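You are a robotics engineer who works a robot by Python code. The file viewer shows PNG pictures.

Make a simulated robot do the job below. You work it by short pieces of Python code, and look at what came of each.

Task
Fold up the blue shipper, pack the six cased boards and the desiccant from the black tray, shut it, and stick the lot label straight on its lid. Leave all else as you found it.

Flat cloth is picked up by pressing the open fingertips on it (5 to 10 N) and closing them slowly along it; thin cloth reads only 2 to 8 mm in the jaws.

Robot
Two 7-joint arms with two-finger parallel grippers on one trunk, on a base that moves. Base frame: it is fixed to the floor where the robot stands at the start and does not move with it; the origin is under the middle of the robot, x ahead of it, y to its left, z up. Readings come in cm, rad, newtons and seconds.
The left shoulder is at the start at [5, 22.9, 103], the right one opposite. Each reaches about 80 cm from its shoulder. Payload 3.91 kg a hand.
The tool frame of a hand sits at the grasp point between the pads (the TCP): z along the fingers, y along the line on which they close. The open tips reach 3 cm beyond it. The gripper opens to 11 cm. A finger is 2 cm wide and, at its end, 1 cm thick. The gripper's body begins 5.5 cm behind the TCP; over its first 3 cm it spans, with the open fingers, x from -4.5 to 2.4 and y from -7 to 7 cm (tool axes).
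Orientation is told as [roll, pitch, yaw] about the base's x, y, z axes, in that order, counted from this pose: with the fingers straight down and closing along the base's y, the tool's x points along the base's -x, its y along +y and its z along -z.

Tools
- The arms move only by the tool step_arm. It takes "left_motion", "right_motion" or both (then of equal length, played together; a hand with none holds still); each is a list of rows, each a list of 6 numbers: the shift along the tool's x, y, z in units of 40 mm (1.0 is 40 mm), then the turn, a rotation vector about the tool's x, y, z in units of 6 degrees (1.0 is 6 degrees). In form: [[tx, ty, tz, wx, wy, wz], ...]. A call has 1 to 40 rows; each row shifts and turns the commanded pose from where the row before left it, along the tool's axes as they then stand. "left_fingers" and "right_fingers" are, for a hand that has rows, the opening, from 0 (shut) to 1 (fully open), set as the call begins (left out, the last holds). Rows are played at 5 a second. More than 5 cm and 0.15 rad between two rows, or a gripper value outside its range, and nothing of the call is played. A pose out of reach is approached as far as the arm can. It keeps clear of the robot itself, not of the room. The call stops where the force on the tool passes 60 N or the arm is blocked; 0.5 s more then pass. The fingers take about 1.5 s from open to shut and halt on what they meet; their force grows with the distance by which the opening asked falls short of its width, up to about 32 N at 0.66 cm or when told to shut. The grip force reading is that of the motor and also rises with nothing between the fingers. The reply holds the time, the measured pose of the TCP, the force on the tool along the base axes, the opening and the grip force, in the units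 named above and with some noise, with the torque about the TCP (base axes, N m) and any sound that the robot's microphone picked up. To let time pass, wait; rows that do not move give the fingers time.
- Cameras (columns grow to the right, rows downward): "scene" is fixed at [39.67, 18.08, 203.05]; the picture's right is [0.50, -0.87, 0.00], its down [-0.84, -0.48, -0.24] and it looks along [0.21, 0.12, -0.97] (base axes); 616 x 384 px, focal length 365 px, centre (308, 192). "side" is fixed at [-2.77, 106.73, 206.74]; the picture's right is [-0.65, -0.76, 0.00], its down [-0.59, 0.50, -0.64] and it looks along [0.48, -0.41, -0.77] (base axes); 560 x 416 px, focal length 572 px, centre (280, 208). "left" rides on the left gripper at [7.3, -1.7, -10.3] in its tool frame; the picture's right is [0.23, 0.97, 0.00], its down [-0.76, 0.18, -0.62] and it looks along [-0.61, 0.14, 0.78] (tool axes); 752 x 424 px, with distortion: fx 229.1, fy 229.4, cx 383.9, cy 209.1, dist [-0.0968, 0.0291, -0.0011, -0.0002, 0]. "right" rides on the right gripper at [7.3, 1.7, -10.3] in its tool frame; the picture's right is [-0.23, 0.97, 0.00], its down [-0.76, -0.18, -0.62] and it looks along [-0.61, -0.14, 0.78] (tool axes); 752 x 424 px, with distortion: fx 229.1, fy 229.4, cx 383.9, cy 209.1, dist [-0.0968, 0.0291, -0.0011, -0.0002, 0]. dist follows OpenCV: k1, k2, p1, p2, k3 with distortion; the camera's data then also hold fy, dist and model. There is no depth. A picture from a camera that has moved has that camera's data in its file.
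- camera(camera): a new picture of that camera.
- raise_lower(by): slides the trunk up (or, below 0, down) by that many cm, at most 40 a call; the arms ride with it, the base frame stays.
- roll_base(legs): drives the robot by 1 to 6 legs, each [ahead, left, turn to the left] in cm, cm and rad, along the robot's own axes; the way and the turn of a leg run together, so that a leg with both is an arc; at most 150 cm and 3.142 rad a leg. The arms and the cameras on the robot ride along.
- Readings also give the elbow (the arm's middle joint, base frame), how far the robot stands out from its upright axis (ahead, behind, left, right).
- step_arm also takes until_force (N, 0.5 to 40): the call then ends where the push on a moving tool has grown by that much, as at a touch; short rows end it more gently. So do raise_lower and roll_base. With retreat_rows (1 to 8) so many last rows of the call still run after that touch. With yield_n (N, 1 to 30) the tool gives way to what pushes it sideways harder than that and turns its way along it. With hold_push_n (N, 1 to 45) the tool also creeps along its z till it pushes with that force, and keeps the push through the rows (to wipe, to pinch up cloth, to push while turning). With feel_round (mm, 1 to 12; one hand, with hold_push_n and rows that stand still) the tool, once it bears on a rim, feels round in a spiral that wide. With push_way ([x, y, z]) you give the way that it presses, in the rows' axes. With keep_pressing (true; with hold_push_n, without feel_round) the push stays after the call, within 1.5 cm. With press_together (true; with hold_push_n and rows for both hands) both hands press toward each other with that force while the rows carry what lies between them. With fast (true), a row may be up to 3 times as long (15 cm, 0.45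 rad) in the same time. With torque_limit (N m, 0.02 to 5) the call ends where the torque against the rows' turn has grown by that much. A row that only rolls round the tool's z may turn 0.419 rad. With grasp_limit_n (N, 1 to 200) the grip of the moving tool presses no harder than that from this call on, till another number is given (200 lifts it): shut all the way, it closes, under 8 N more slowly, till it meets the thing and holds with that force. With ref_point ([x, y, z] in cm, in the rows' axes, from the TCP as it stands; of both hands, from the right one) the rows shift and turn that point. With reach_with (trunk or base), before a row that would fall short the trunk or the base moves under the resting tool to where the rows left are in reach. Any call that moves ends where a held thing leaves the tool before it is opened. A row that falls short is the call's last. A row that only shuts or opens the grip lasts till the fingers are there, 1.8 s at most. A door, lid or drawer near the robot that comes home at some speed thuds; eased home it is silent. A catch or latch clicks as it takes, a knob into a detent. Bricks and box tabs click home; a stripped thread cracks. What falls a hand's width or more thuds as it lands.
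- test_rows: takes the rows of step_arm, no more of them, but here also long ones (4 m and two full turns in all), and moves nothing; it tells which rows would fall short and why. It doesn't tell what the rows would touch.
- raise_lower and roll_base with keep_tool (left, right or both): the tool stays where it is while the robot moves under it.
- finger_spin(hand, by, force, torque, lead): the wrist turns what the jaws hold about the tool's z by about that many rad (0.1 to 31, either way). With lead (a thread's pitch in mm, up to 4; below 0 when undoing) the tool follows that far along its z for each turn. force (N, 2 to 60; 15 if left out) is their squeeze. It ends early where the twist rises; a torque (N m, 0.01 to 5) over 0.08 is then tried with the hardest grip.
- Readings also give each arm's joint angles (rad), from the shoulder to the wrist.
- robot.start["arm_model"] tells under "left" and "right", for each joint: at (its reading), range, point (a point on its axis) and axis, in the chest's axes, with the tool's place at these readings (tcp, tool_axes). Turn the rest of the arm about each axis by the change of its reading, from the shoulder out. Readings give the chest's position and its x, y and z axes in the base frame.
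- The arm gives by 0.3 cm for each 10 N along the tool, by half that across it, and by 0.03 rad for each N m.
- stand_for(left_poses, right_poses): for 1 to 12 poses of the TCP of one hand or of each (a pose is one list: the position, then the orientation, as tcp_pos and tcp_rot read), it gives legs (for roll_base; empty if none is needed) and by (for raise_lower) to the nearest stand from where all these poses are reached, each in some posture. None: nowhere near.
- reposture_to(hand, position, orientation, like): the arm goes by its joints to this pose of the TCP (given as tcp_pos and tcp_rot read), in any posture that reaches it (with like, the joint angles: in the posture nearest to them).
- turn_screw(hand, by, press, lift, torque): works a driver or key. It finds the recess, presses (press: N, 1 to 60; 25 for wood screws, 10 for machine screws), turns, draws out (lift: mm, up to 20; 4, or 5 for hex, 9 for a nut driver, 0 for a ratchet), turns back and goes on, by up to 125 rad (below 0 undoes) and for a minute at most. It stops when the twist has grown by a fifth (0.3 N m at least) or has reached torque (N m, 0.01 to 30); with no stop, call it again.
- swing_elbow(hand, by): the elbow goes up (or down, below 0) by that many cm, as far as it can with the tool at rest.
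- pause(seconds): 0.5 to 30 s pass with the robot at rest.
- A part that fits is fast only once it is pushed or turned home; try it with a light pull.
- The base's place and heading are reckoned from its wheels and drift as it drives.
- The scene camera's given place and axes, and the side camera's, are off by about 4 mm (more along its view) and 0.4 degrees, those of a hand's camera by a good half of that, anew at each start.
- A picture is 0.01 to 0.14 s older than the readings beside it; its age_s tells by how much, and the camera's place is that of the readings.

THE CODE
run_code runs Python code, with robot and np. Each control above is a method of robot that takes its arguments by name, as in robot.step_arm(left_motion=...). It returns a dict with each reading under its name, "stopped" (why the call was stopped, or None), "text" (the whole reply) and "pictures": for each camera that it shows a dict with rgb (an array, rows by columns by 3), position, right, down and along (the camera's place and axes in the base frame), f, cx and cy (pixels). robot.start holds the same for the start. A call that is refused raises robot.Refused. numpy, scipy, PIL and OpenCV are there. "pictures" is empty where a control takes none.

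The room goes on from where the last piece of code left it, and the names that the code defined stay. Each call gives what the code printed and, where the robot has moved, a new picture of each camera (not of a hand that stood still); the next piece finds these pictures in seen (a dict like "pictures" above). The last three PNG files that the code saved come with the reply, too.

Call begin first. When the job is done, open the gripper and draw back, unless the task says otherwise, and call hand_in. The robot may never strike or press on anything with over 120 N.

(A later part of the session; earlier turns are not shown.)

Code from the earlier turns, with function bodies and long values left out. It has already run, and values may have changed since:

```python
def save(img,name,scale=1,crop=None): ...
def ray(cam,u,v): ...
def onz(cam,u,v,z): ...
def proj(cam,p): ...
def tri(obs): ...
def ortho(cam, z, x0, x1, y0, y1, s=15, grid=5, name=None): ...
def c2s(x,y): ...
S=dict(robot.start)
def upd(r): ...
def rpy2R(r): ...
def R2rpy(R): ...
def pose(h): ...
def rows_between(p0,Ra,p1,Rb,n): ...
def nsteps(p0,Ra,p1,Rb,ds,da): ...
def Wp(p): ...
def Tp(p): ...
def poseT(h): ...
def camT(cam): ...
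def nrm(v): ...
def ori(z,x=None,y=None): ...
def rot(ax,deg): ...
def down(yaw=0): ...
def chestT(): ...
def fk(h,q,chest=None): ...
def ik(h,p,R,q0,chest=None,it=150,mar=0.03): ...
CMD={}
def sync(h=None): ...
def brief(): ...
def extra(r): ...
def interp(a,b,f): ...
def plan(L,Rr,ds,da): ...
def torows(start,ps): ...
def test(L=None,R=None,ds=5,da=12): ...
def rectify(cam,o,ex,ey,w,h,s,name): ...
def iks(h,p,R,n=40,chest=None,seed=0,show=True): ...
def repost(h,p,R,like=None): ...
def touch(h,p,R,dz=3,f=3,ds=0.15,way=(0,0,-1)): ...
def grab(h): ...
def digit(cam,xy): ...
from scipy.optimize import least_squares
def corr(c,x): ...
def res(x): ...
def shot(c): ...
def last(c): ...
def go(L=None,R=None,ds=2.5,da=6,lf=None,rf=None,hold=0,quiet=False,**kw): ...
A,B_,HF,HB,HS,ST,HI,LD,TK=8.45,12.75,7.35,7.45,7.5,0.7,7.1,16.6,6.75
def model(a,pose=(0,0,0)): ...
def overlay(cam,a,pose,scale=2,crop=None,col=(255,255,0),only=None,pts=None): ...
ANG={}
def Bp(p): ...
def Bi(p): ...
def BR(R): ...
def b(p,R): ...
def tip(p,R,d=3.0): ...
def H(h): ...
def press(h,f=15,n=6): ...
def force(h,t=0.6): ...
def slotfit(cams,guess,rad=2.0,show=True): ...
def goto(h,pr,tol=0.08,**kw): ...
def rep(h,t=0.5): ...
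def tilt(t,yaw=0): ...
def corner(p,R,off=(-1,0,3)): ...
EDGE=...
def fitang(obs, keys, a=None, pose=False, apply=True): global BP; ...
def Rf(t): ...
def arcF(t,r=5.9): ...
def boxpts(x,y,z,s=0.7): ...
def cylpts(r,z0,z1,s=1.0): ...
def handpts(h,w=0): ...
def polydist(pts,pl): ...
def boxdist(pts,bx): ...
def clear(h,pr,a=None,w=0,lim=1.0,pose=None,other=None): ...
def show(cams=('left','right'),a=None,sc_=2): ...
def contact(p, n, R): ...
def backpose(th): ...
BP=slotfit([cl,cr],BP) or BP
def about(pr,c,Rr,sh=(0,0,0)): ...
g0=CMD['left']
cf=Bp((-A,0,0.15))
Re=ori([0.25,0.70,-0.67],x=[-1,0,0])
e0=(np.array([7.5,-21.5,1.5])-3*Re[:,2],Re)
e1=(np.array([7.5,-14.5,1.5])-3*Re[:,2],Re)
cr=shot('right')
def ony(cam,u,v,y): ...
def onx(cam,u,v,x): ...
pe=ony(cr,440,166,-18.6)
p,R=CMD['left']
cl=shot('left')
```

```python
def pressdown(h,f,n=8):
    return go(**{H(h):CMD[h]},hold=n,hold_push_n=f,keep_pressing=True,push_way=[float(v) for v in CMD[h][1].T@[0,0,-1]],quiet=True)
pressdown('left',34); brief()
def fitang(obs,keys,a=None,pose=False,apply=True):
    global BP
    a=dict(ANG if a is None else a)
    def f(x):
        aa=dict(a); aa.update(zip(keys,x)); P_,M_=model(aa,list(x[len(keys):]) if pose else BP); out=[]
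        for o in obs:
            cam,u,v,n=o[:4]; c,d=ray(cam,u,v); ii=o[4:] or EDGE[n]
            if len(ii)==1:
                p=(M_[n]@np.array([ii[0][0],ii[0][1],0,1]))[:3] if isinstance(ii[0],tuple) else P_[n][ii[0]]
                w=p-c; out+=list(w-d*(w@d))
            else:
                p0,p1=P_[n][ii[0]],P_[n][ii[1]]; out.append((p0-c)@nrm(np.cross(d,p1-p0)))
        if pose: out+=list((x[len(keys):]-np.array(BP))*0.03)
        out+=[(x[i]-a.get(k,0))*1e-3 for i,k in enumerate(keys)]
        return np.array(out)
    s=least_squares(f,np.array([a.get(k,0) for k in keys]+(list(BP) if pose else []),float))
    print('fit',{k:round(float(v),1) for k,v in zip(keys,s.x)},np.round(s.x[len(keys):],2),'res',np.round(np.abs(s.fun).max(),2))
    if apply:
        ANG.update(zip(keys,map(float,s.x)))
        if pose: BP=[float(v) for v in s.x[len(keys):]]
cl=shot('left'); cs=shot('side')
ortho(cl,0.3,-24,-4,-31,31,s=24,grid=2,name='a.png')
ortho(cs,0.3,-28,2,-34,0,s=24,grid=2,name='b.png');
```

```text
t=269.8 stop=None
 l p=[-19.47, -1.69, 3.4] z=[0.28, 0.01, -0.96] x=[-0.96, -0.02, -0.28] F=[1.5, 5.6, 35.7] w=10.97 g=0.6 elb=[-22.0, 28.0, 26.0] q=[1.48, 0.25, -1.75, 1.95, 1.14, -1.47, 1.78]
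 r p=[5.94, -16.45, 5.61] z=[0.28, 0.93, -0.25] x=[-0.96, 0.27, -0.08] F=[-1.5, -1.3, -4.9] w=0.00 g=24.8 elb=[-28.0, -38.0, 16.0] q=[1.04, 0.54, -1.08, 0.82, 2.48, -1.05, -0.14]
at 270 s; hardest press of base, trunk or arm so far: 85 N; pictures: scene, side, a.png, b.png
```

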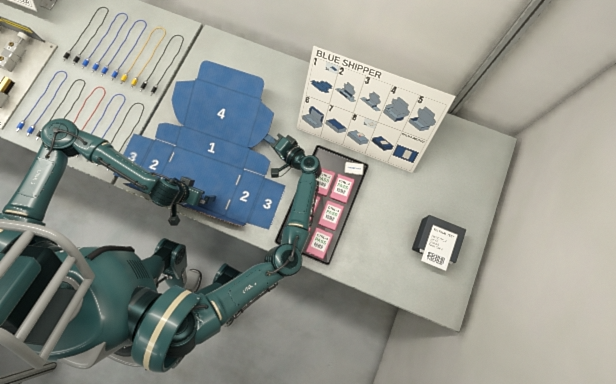

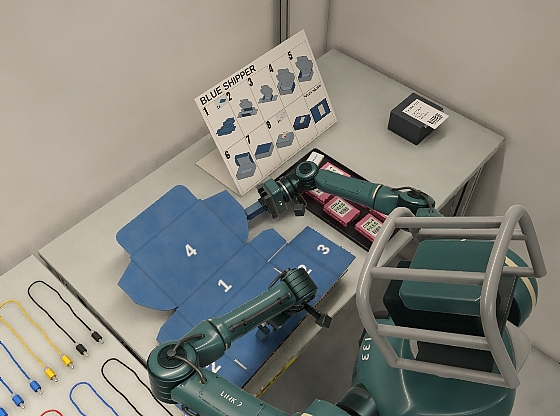

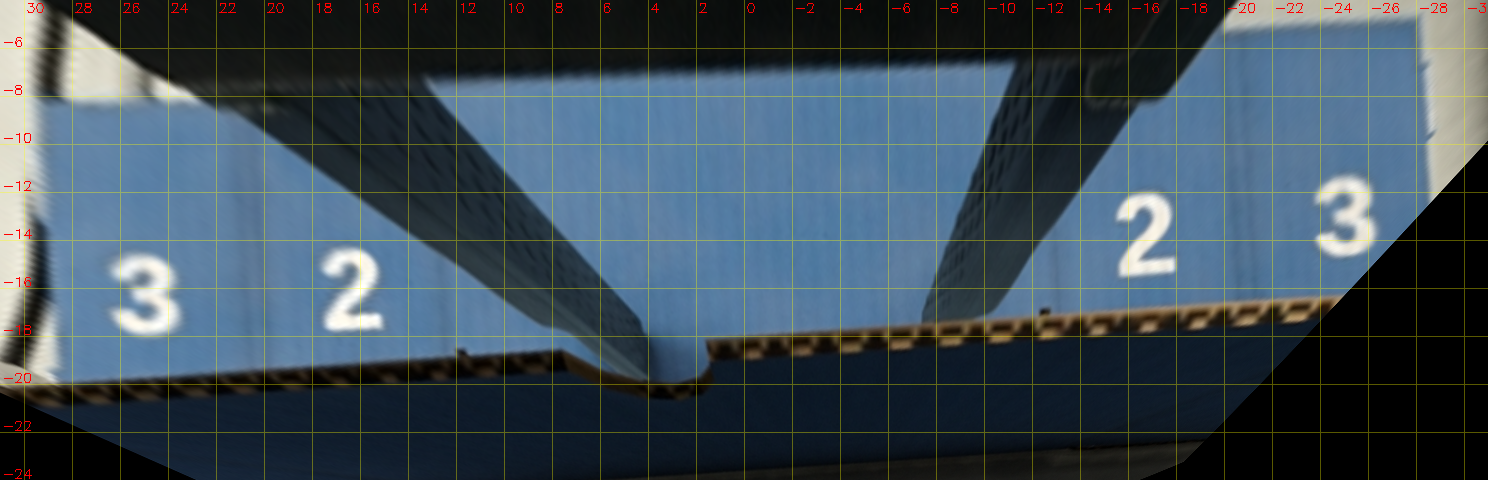

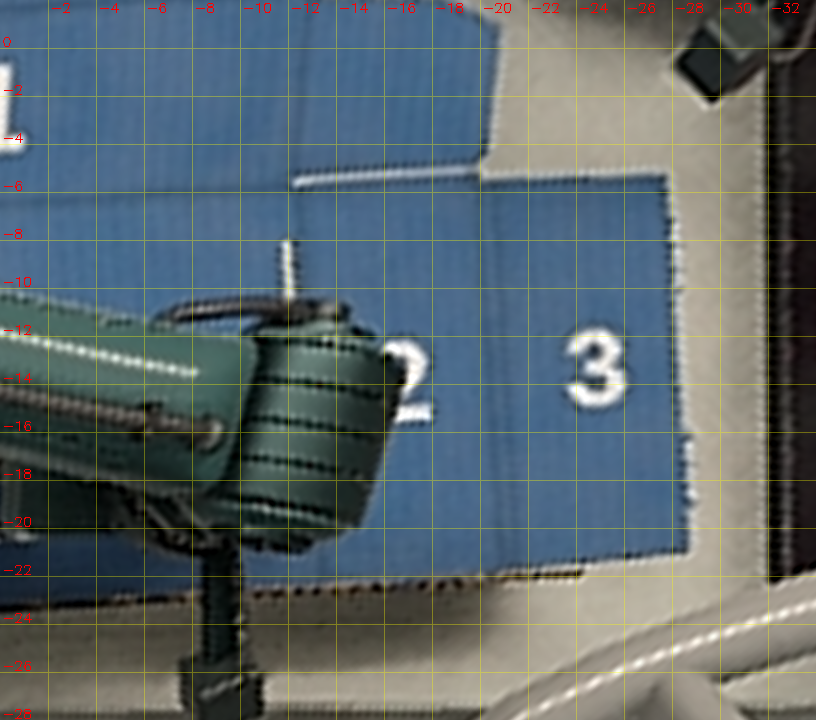

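```python
BP=[-14.95,-0.2,3.8]
for a0,a1 in((28,45),(45,65),(65,85),(85,100)):
    go(R=[backpose(t) for t in np.linspace(a0,a1,4)[1:]],ds=0.8,da=3,quiet=True,until_force=15); rep('right'); print('   ',S['left_ft_force'],np.round(Tp(S['right_elbow'])))
    if S['stopped']: break
ANG['B']=100; ANG['F']=75; show(('right','side'))
```

```text
tip [ 19.16 -12.77   7.94] F [ 1.  -4.4 -3.6]
    [0.7, 5.8, 34.9] [-26. -35.  18.]
  tip [ 14.98 -11.74  10.37] F [ 4.  -2.4  1.3]
    [0.3, 5.8, 34.8] [-26. -36.  19.]
  tip [ 10.39 -10.78   9.61] F [-0.2  0.7  0.7]
    [1.7, 4.9, 33.5] [-26. -36.  19.]
  tip [  8.22 -10.28   8.54] F [-0.  -0.2 -0.2]
    [1.5, 4.9, 33.8] [-26. -36.  19.]
side crop origin 110 156 scale 4
at 280 s; hardest press of base, trunk or arm so far: 85 N; pictures: scene, right, side, a.png, b.png
```

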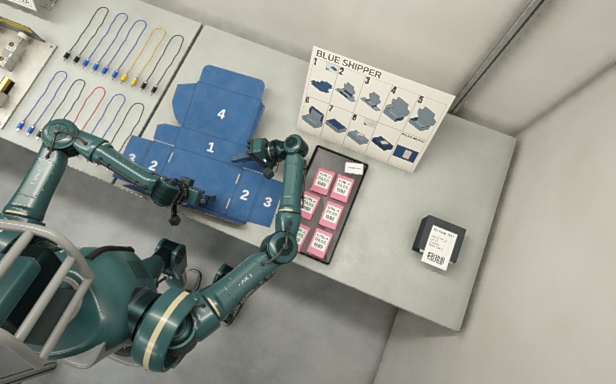

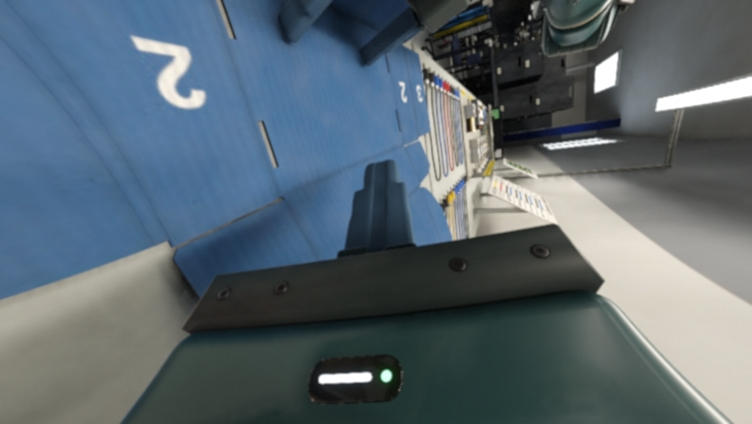

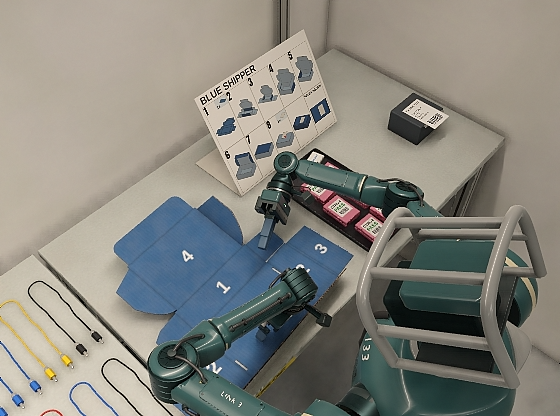

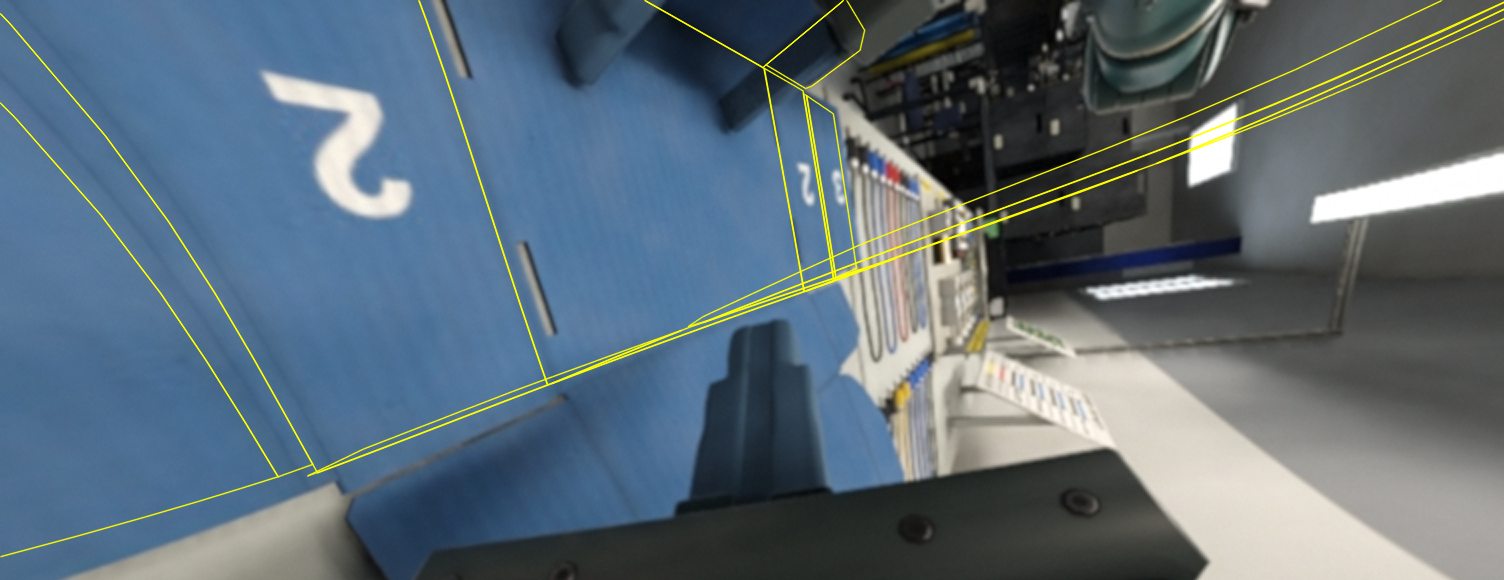

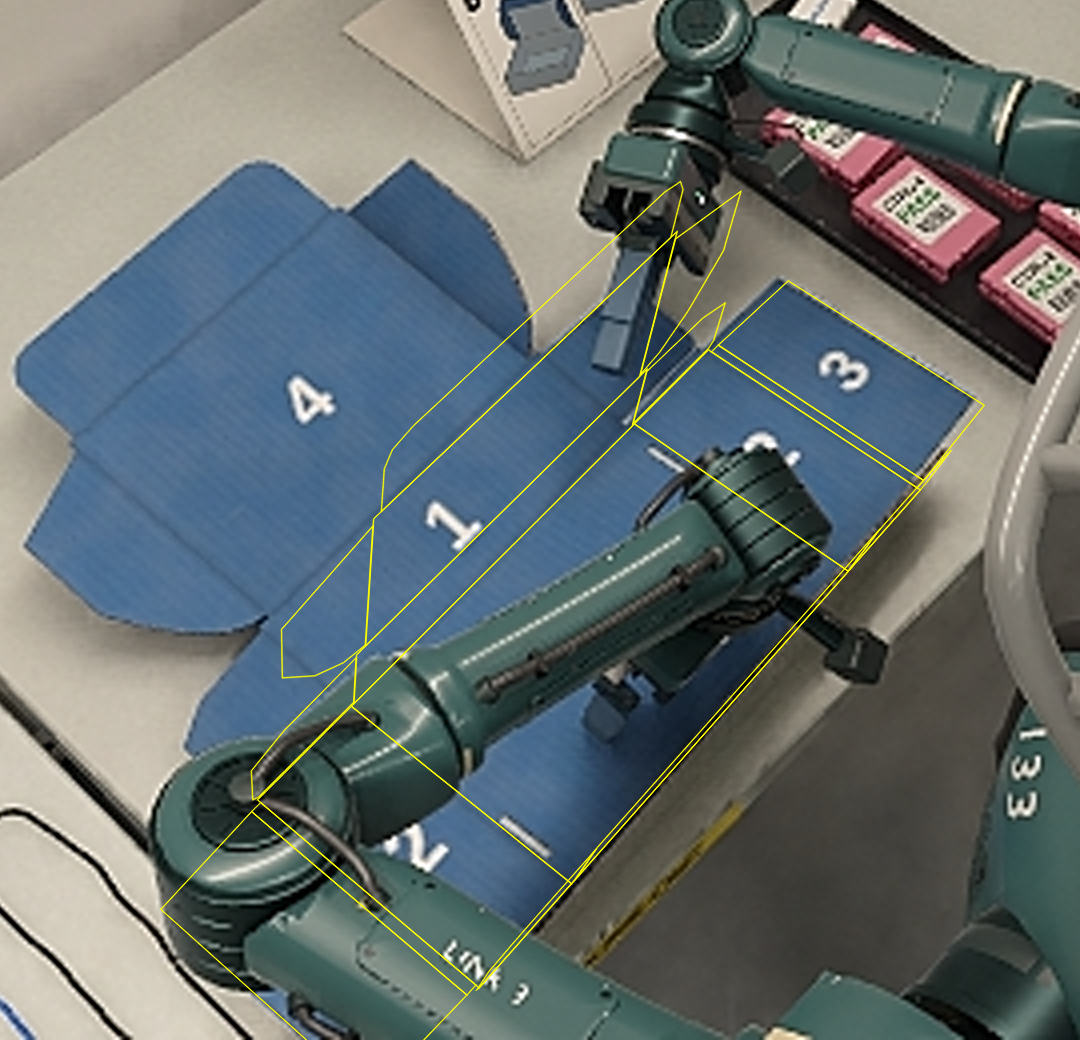

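```python
def px(c,x,y,o,s): return (c,o[0]+(x+.5)/s-.5,o[1]+(y+.5)/s-.5)
cs=c_side; cc=shot('scene'); o=(110,156)
fitang([(cr,264,120.5,'floor',(2.8,-12.25)),(cr,275,167,'floor',(6.3,-12.25)),(cr,233,38,'floor',(-2.8,-12.25)),px(cs,503,820,o,4)+('floor',(-2.8,12.25)),px(cs,548,856,o,4)+('floor',(-6.3,12.25))],[],pose=True)
ANG.update(B=12,DR=40)
fitang([px(cs,412,160,o,4)+('DR',4),px(cs,25,547,o,4)+('DL',4),px(cs,530,355,o,4)+('lid',3),px(cs,264,620,o,4)+('lid',0),px(cs,73,447,o,4)+('lid',1),px(cs,343,210,o,4)+('lid',2)],['B','lid','DR'])
save(overlay(cs,ANG,BP,4,(110,156,380,416)),'a.png'); save(overlay(cc,ANG,BP,5,(120,50,310,240)),'b.png')
```

```text
fit {} [-14.89   0.12   5.23] res 0.19
fit {'B': 21.4, 'lid': -14.0, 'DR': 51.8} [] res 0.41
at 280 s; hardest press of base, trunk or arm so far: 85 N; pictures: a.png, b.png
```

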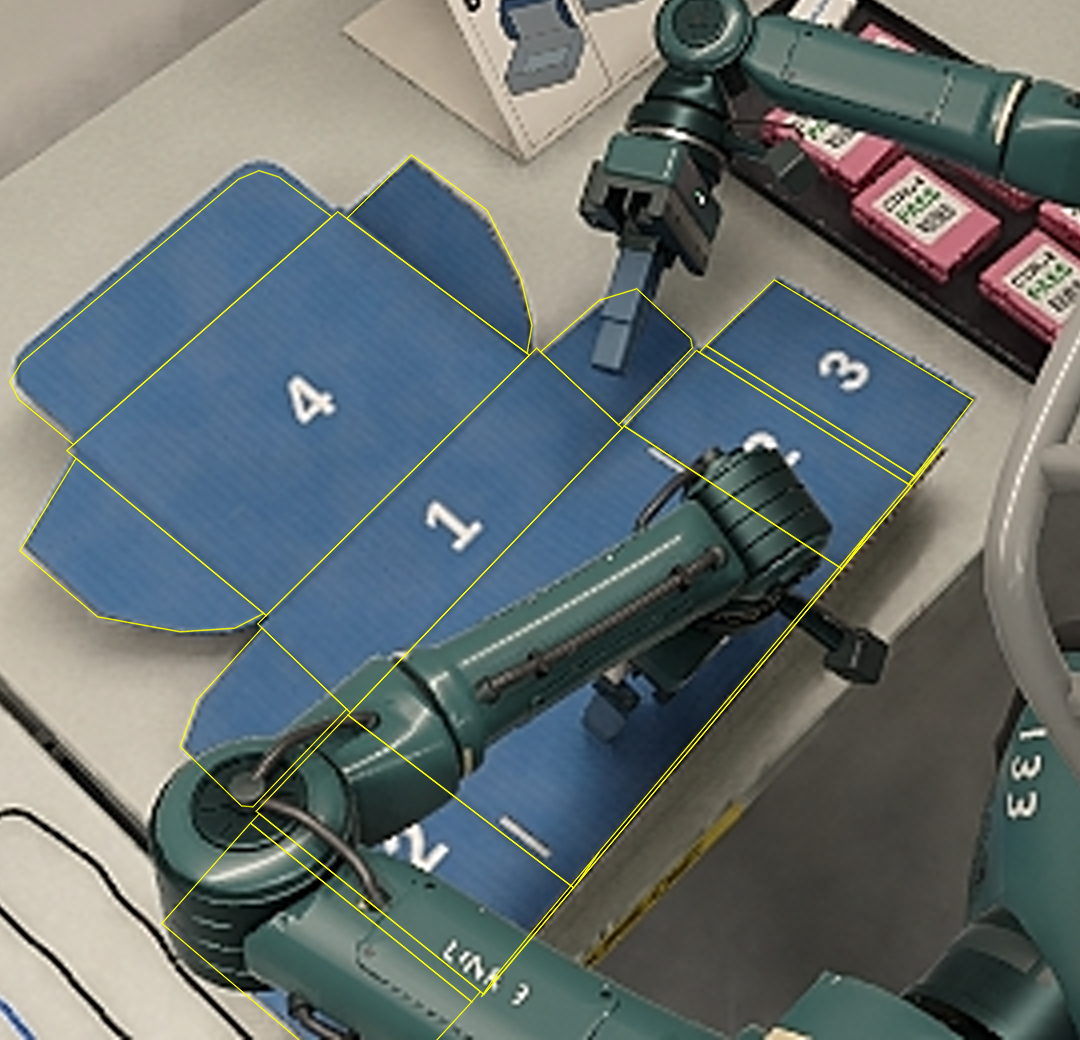

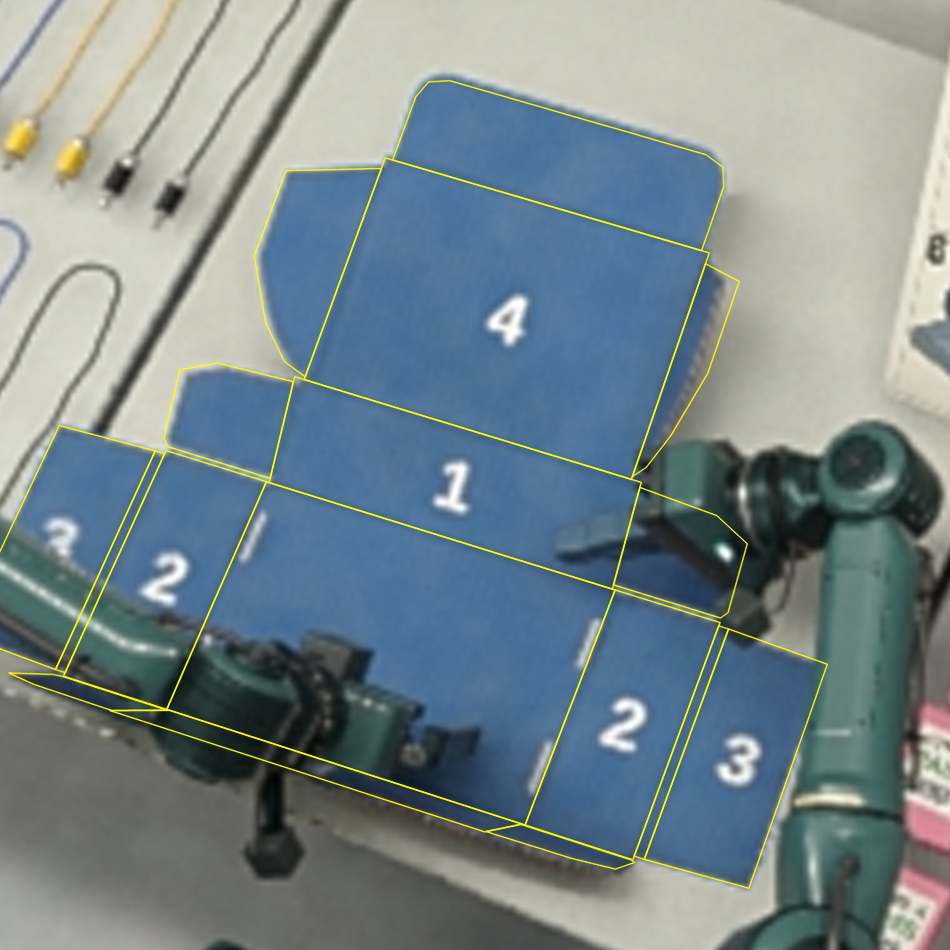

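```python
ANG.update(DR=56,F=72)
def backpose(th):
    t=np.radians(th); e=np.array([np.cos(t),0,np.sin(t)]); n=np.array([-np.sin(t),0,np.cos(t)])
    r=np.interp(th,[20,50,100,135],[14,14,8.5,7.0]); y=np.interp(th,[20,50,95],[-9.0,-9.0,-9.6])
    z=[np.interp(th,[20,60,95,135],[0.2,0.0,-0.4,-0.35]),0.87,np.interp(th,[20,35,60,95,135],[-0.55,-0.3,-0.15,-0.3,-0.5])]
    return contact(np.array([A,y,0.15])+r*e-0.15*n,n,ori(z,x=[-1,0,0]))
def bad(d,ok=('f',)): return {k:v for k,v in d.items() if not k.startswith(ok)}
Re=ori([0.2,0.72,-0.66],x=[-1,0,0])
e0=tip((22,-17,1.7),Re); e1=tip((22,-10,1.7),Re)
way=[tip((12,-14,14),CMD['right'][1]),tip((20,-21,13),Re),tip((22,-20,5),Re),e0,e1]
for pr in plan(None,way,2,10)['right']: 
    c=clear('right',pr,lim=0.5)
    if c: print(np.round(pr[0],1),c)
q=np.array(S['right_joint angles'])
for th in (20,28,35,50,65,80,95,110,120,132):
    pr=backpose(th); q,e,pts=ik('right',*pr,q)
    print(th,np.round(pr[0],1),np.round(e,3),np.round(pts[3]),clear('right',pr,{'B':th,'lid':0},lim=0.6,other=(CMD['left'],11)))
test(R=way+[backpose(t) for t in(20,35,50,65,80,95,110,132)])
```

```text
[  7.7 -11.8   3.7] {'f+/lid': 0.2, 'f+/DR': 0.1}
[  7.5 -10.    3.7] {'f+/lid': -0.1, 'f+/DR': -0.1, 'f-/lid': 0.0, 'f-/DR': -0.0, 'body/DR': 0.0}
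20 [ 7.9 -9.3  4.4] 0.0 [-24. -29.  20.] {'f+/lid': -0.1, 'f+/DR': -0.1, 'f-/lid': -0.1, 'f-/DR': -0.1, 'body/DR': -0.1}
28 [ 7.5 -9.5  6. ] 0.0 [-24. -28.  20.] {'f+/lid': -0.1, 'f+/DR': -0.1, 'f-/lid': 0.2, 'f-/DR': 0.2, 'body/DR': -0.1}
35 [ 6.8 -9.7  7.4] 0.001 [-23. -28.  20.] {'f+/lid': -0.1, 'f+/DR': -0.1, 'f-/lid': 0.4, 'f-/DR': 0.4, 'body/DR': -0.1}
50 [  4.9 -10.   10.3] 0.001 [-24. -30.  20.] {'f+/lid': -0.1, 'f+/DR': -0.1, 'f-/lid': 0.4, 'f-/DR': 0.4, 'body/DR': 0.2}
65 [  1.4 -10.6  11.3] 0.0 [-25. -33.  18.] {'f+/lid': -0.1, 'f+/DR': -0.1, 'f-/lid': 0.4, 'f-/DR': 0.4}
80 [ -1.5 -10.9  11.2] 0.0 [-25. -33.  19.] {'f+/lid': 0.0, 'f+/DR': 0.5, 'f-/lid': 0.2}
95 [ -3.8 -11.1  10.2] 0.0 [-24. -31.  20.] {'f+/lid': 0.1, 'f-/lid': -0.0}
110 [ -5.8 -11.3   9.3] 0.0 [-26. -35.  19.] {'f+/lid': 0.3, 'f-/B': 0.1, 'f-/lid': -0.0}
120 [ -7.  -11.3   8.7] 0.0 [-27. -37.  18.] {'f+/lid': 0.4, 'f-/B': 0.0, 'f-/lid': -0.0}
132 [ -8.1 -11.4   7.7] 0.0 [-28. -38.  18.] {'f+/lid': 0.6, 'f-/B': -0.0, 'f-/lid': 0.1}
TEST 20 right hand would fall short: row 2, 3 (row 2: joint 6 at its end (1 is at the shoulder); short by 1.8 cm and 0.017 rad; another posture of the arm reaches the last pose; with reach_with the robot looks for a place from which the rows are in reach)
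at 280 s; hardest press of base, trunk or arm so far: 85 N; pictures: scene, side
```

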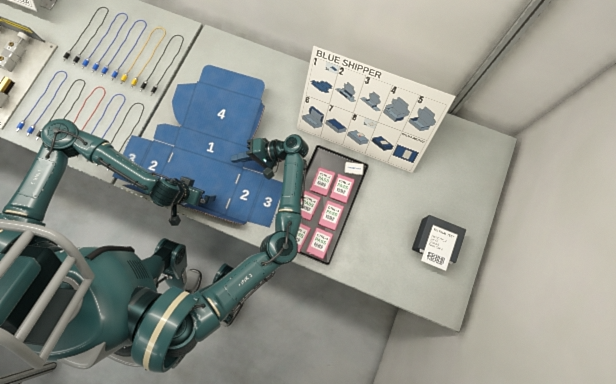

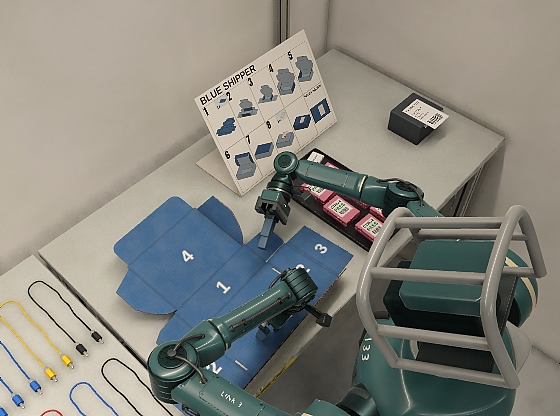

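```python
def backpose(th):
    t=np.radians(th); e=np.array([np.cos(t),0,np.sin(t)]); n=np.array([-np.sin(t),0,np.cos(t)])
    r=np.interp(th,[20,50,100,135],[14,14,8.5,7.0]); y=np.interp(th,[20,40,95],[-9.8,-9.2,-9.6])
    z=[np.interp(th,[20,60,95,135],[0.2,0.0,-0.35,-0.35]),0.87,np.interp(th,[20,35,60,95,135],[-0.45,-0.22,-0.15,-0.3,-0.5])]
    return contact(np.array([A,y,0.15])+r*e-0.15*n,n,ori(z,x=[-1,0,0]))
Re=ori([0.2,0.78,-0.6],x=[-1,0,0])
e0=tip((22,-17,1.8),Re); e1=tip((22,-10.3,1.8),Re)
way=[tip((11,-16,13),ori([0,0.8,-0.5],x=[-1,0,0])),tip((20,-20,12),Re),tip((22,-19,5),Re),e0]
c=[clear('right',pr,lim=0.3) for pr in plan(None,way,2,10)['right']]; print(c)
test(R=way)
if not any(c):
    r=go(R=way,ds=1.5,da=4,quiet=True)
    if not(r['short'] or r['stopped']):
        go(R=[e1],ds=0.8,quiet=True,until_force=10); rep('right')
        for a0,a1 in((12,28),(28,40),(40,52)):
            go(R=[backpose(t) for t in np.linspace(a0,a1,3)[1:]],ds=0.8,da=3,quiet=True,until_force=15); rep('right'); print('   ',S['left_ft_force'],np.round(Tp(S['right_elbow'])))
            if S['stopped']: break
```

```text
[{}, {}, {}, {}, {}, {}, {}, {}, {}, {}, {}, {}, {}, {}, {}]
TEST 7 every row is in reach
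  !! stopped in row 9 (right hand): the force on the tool changed by as much as was asked; the commanded pose now lies on the row's line, as far along as the tool got
  tip [ 21.96 -11.05   1.93] F [ 0.2 -0.5  0.2]
  !! right hand out of reach, approached as far as the arm can: row 7 (row 7: the arm is stretched; short by 0.5 cm and 0.035 rad)
  tip [ 21.83 -10.     4.03] F [-1.5 -5.3 -1.4]
    [-0.3, 5.8, 34.3] [-23. -27.  20.]
  tip [20.32 -8.96  7.71] F [ 0.8 -6.4 -2.8]
    [-0.4, 7.5, 34.7] [-23. -27.  20.]
  tip [18.34 -9.06 10.  ] F [ 1.  -4.1 -4. ]
    [1.0, 6.3, 35.3] [-24. -31.  19.]
at 296 s; hardest press of base, trunk or arm so far: 85 N; pictures: scene, right, side
```

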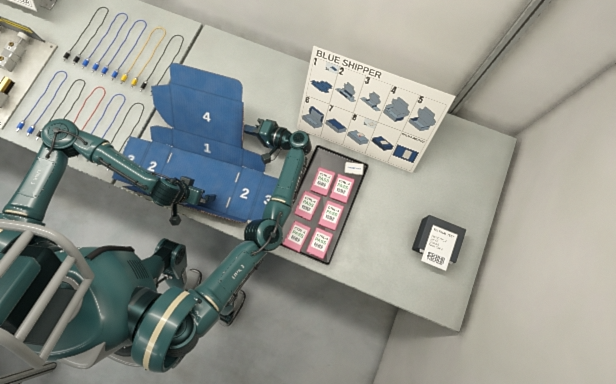

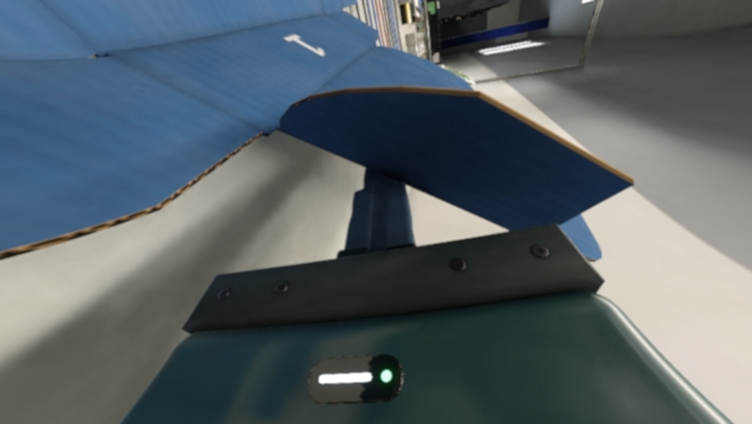

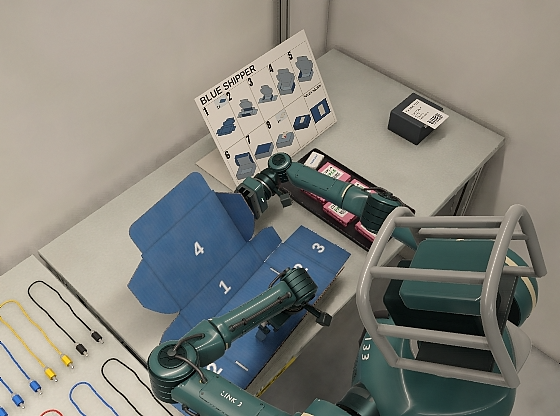

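```python
for a0,a1 in((52,68),(68,85),(85,100)):
    go(R=[backpose(t) for t in np.linspace(a0,a1,4)[1:]],ds=0.8,da=3,quiet=True,until_force=15); rep('right'); print('   ',S['left_ft_force'],np.round(Tp(S['right_elbow'])))
    if S['stopped']: break
ANG.update(B=100,lid=0); show(('right','side'))
```

```text
tip [14.4  -9.14 11.06] F [3.4 0.3 1.9]
    [0.2, 7.0, 33.7] [-25. -33.  18.]
  tip [10.58 -9.07 10.3 ] F [ 2.8 -0.  -0.3]
    [1.5, 6.1, 34.0] [-25. -33.  19.]
  tip [ 8.27 -9.28  9.05] F [2.  0.6 1.7]
    [0.9, 6.2, 34.8] [-25. -33.  19.]
side crop origin 108 157 scale 4
at 303 s; hardest press of base, trunk or arm so far: 85 N; pictures: scene, right, side, a.png, b.png
```

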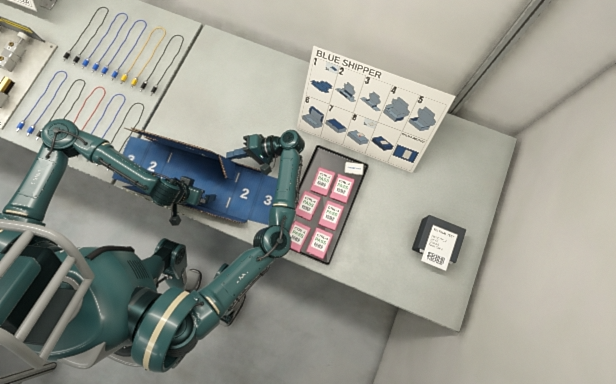

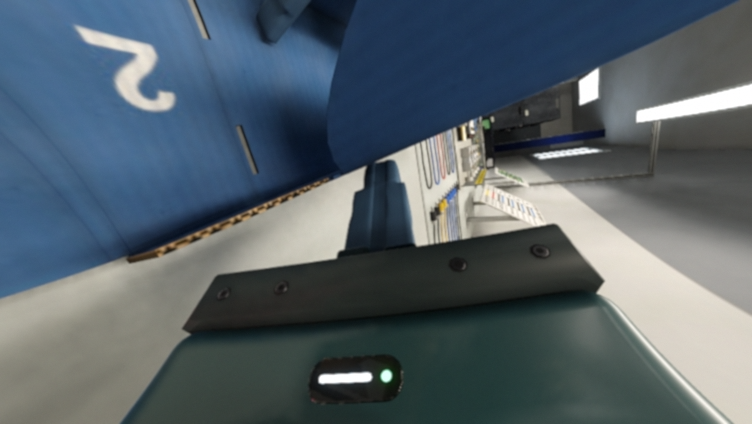

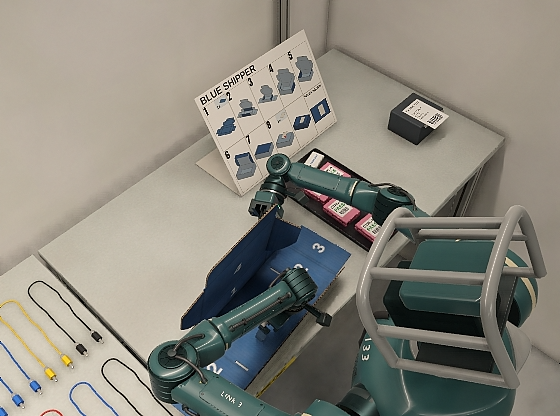

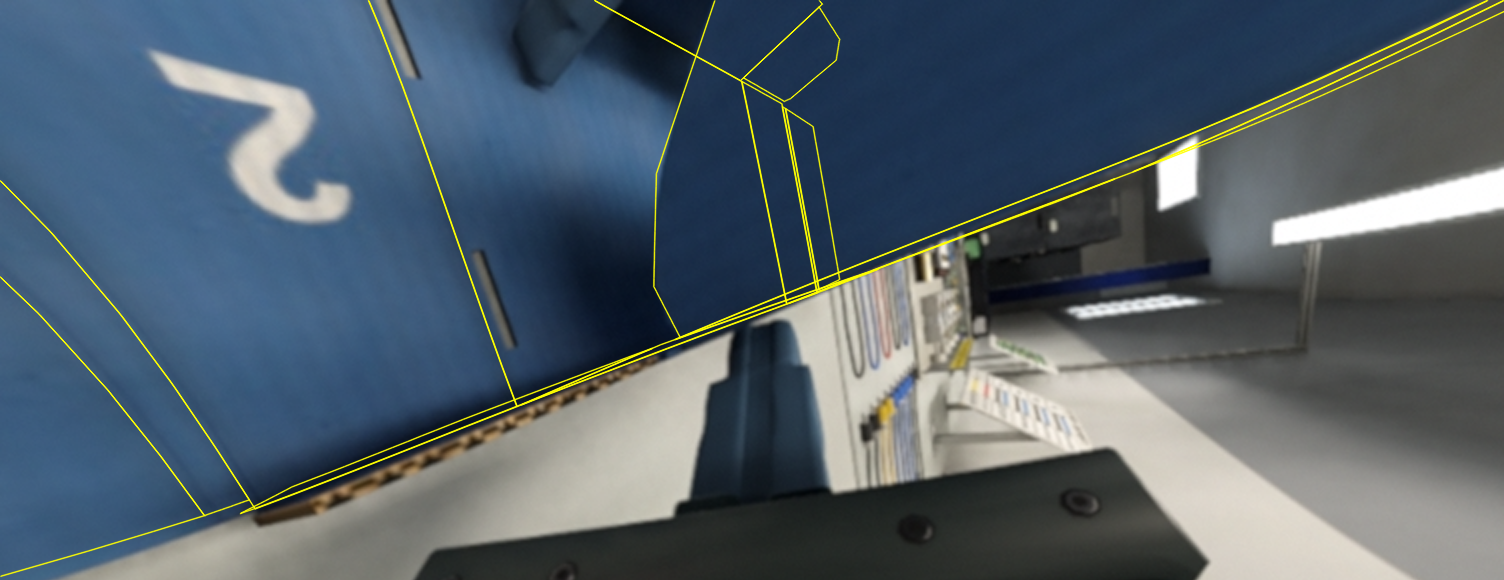

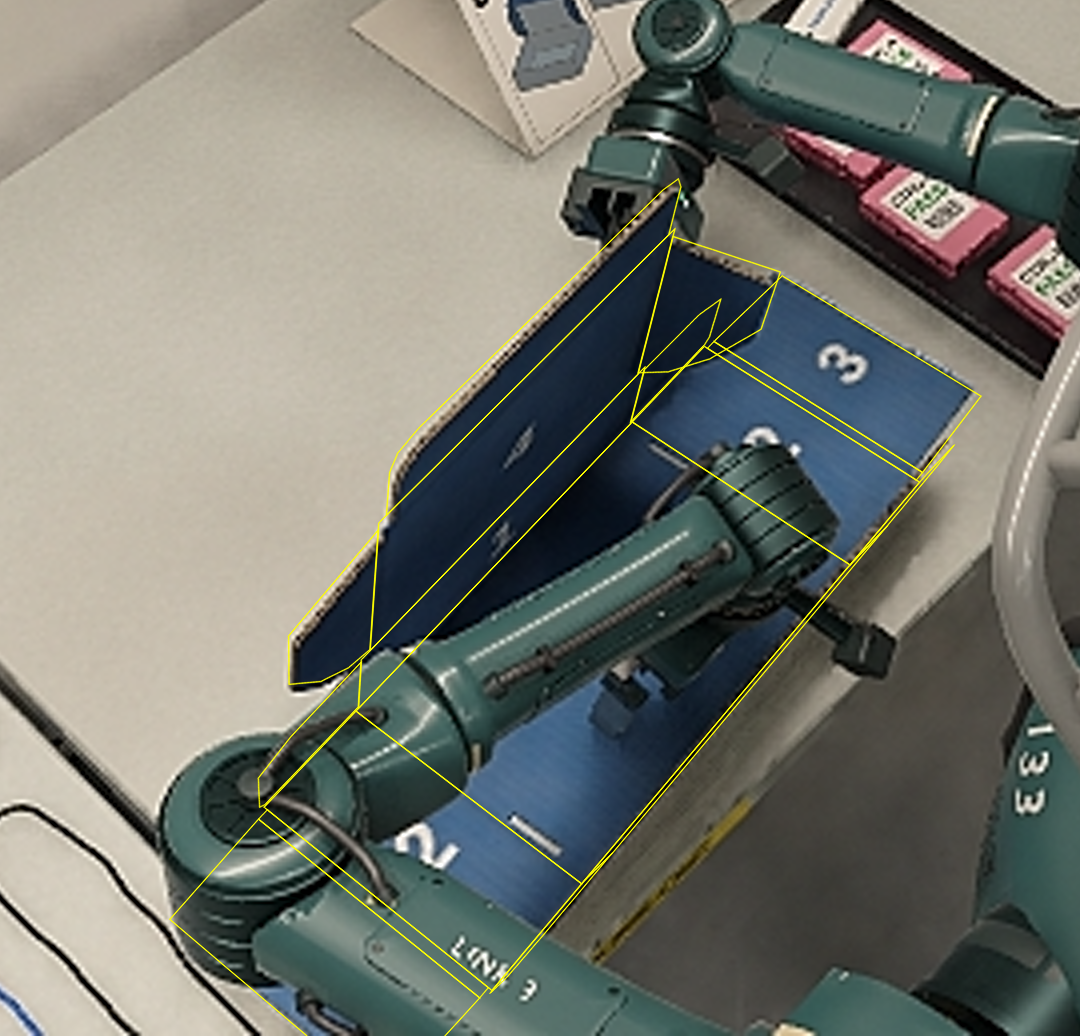

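```python
for a0,a1 in((100,115),(115,125),(125,133)):
    go(R=[backpose(t) for t in np.linspace(a0,a1,4)[1:]],ds=0.8,da=3,quiet=True,until_force=15); rep('right'); print('   ',S['left_ft_force'],np.round(Tp(S['right_elbow'])))
    if S['stopped']: break
c130=shot('side')
go(R=[backpose(t) for t in (125,115,105,95)],ds=0.8,da=3,quiet=True)
p,R=CMD['right']; go(R=(p+BR(np.eye(3))@[4,-3,0],R),ds=1,quiet=True); robot.pause(seconds=2)
ANG.update(B=90,lid=-5,DR=65); show(('right','side')); save(overlay(c130,{**ANG,'B':133,'lid':-10},BP,4,(108,157,378,416)),'c.png')
```

```text
tip [ 6.33 -9.25  8.1 ] F [2.4 1.6 3.1]
    [-0.3, 5.3, 34.3] [-27. -36.  18.]
  tip [ 5.4  -9.21  7.43] F [ 4.  -1.2  6.9]
    [1.7, 4.8, 34.2] [-27. -37.  18.]
  tip [ 4.85 -9.17  6.66] F [3.9 0.5 8. ]
    [1.6, 5.5, 34.9] [-28. -38.  18.]
  !! right hand out of reach, approached as far as the arm can: row 3 (row 3: the arm is stretched; short by 0.4 cm and 0.0 rad)
side crop origin 108 157 scale 4
at 312 s; hardest press of base, trunk or arm so far: 85 N; pictures: scene, right, side, a.png, b.png, c.png
```

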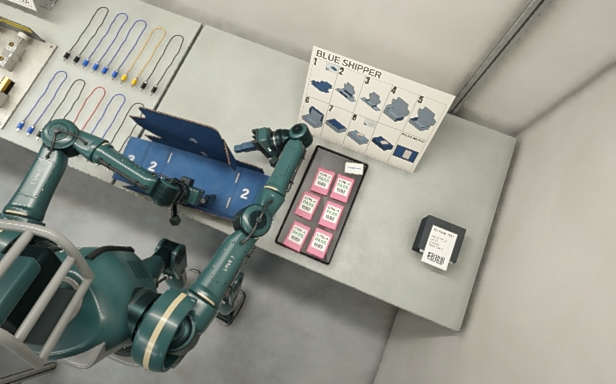

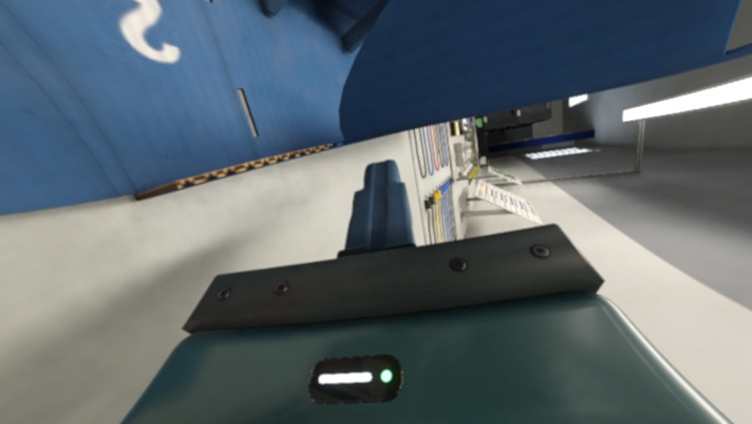

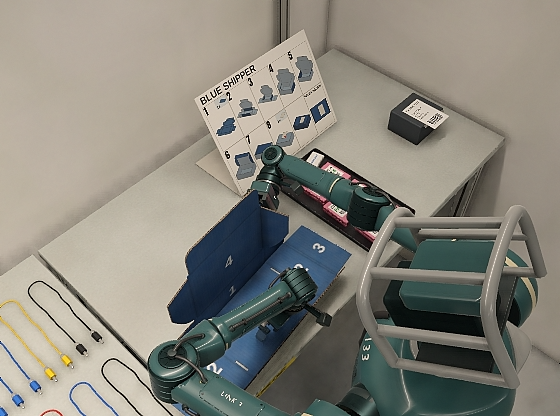

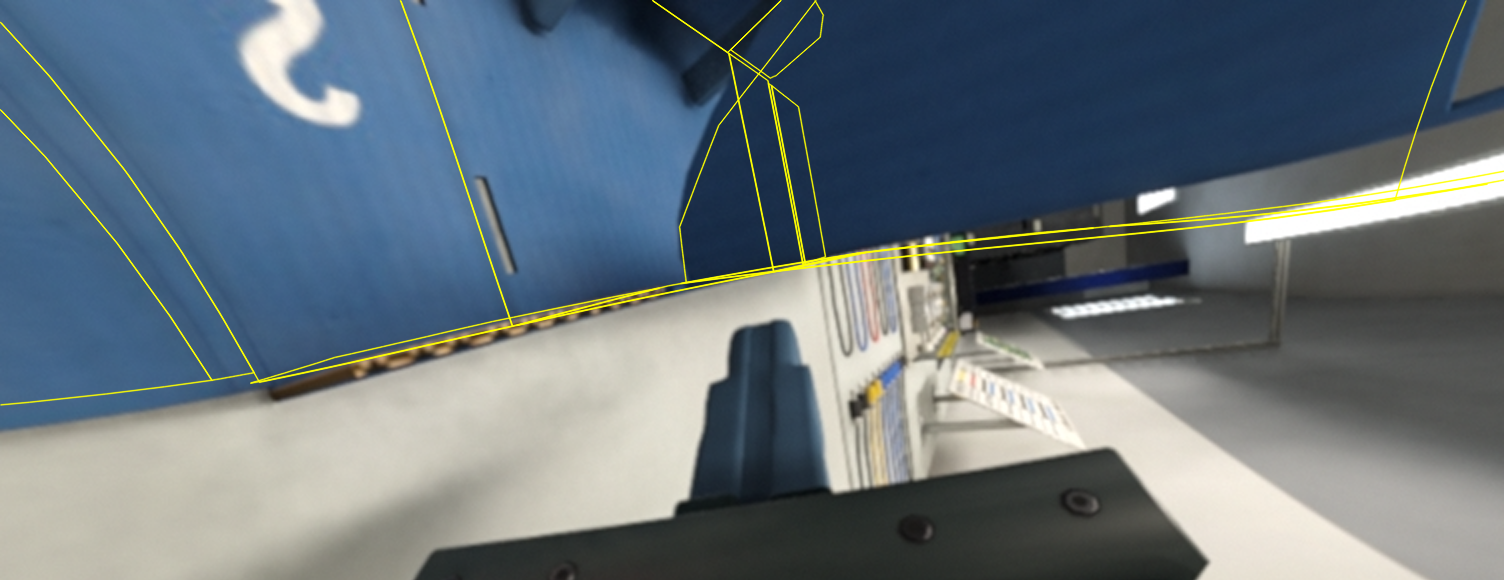

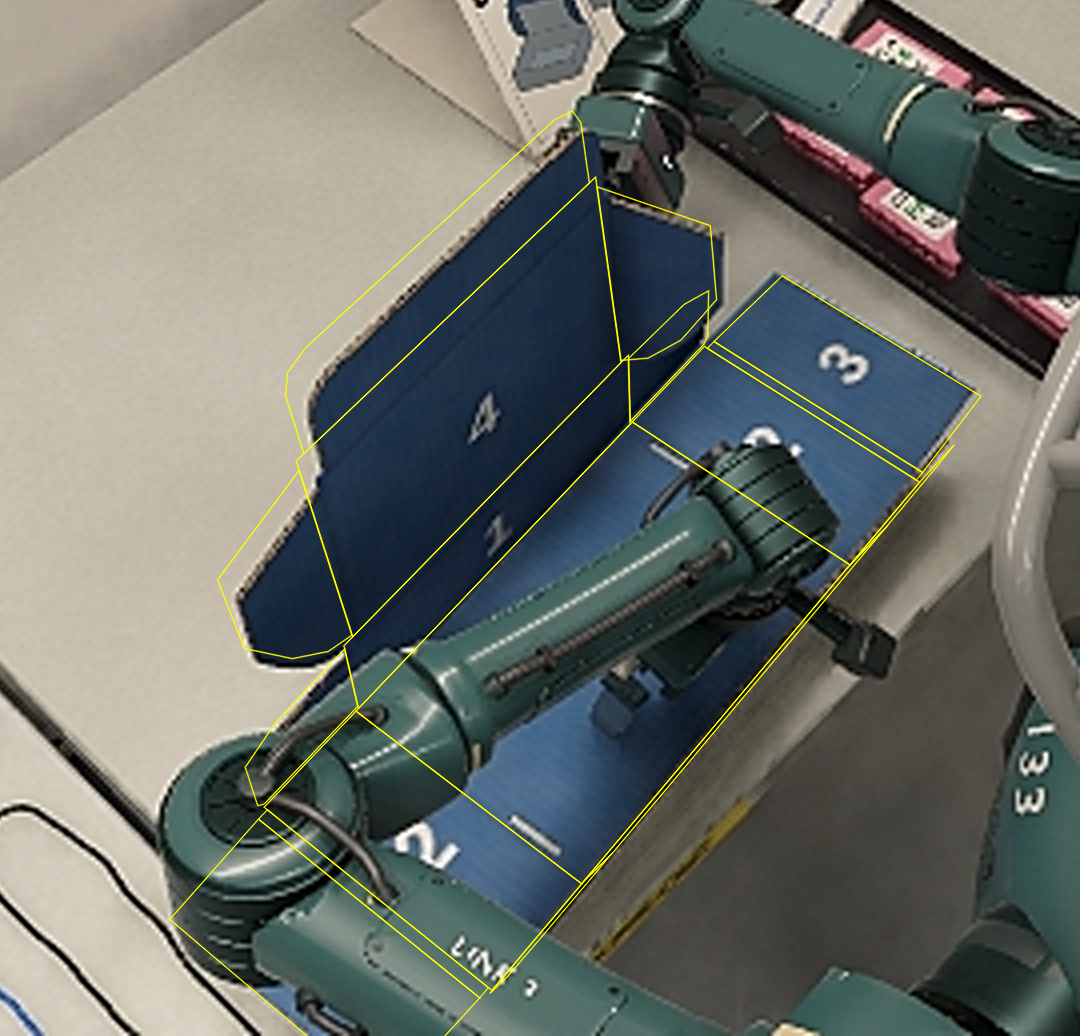

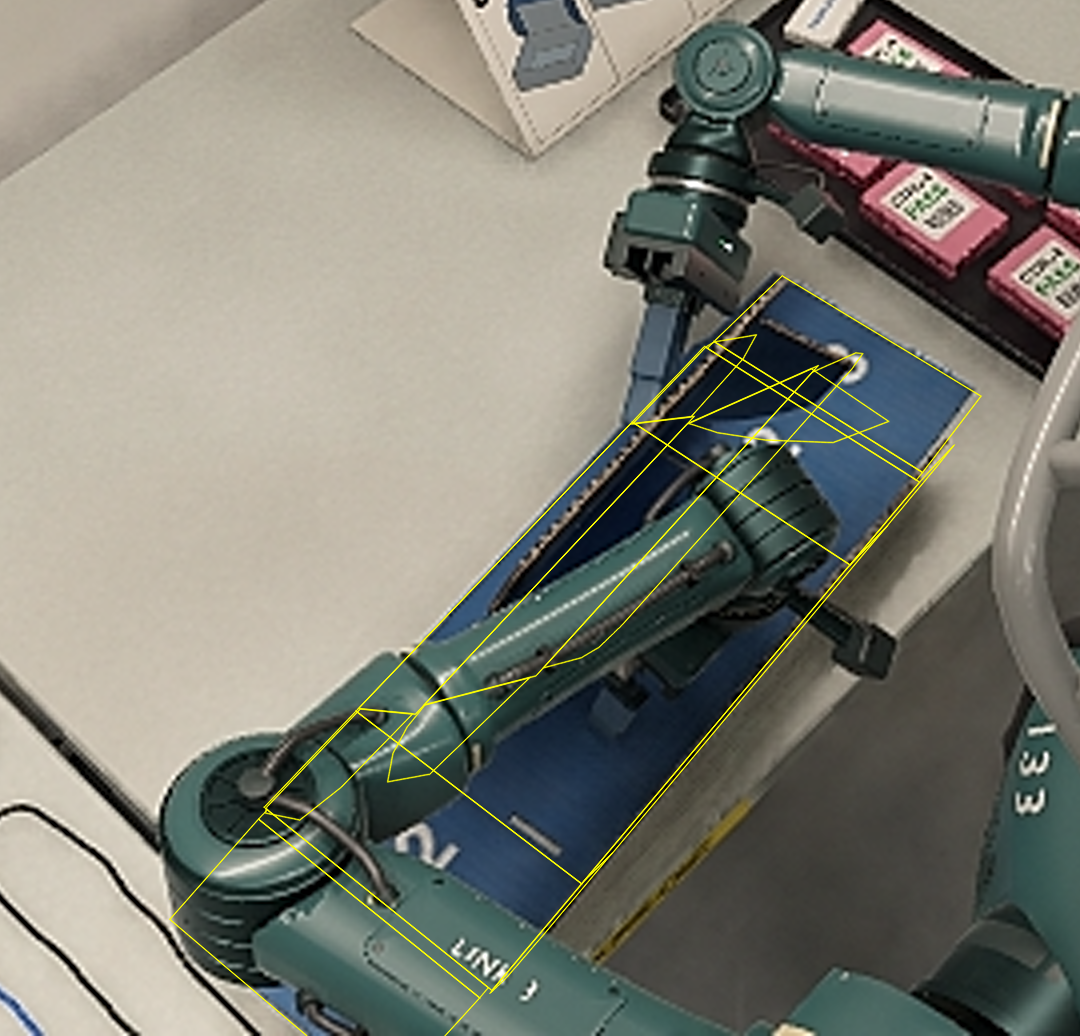

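```python
ANG.update(B=90,lid=0,DR=62)
way=[tip((12,-22,14),ori([0,0.8,-0.6],x=[-1,0,0])),tip((4,-24,24),ori([0,0.3,-1],x=[-1,-0.3,0])),tip((1,-17,27),down(28))]
c=[clear('right',pr,lim=1,other=(CMD['left'],11)) for pr in plan(None,way,2,10)['right']]; print(c); test(R=way)
if not any(c):
    go(R=way,ds=2,da=6,rf=0.4)
    show(('right','side'))
```

```text
[{}, {}, {}, {}, {}, {}, {}, {}, {}, {}, {}, {}, {}, {}, {}, {}, {}, {}, {}]
TEST 9 every row is in reach
t=316.5 stop=None
 l p=[-19.49, -1.74, 3.47] z=[0.28, 0.01, -0.96] x=[-0.96, -0.05, -0.28] F=[1.0, 6.6, 33.6] w=10.98 g=0.0 elb=[-22.0, 27.0, 27.0] q=[1.48, 0.25, -1.75, 1.94, 1.14, -1.48, 1.8]
 r p=[-12.32, -16.56, 29.99] z=[0.0, -0.0, -1.0] x=[-0.84, -0.55, -0.0] F=[-0.4, -1.1, -0.2] w=4.42 g=0.1 elb=[-29.0, -40.0, 40.0] q=[1.98, 0.63, -1.53, 1.6, 1.92, -1.84, 0.45]
side crop origin 108 157 scale 4
at 317 s; hardest press of base, trunk or arm so far: 85 N; pictures: scene, right, side, a.png, b.png
```

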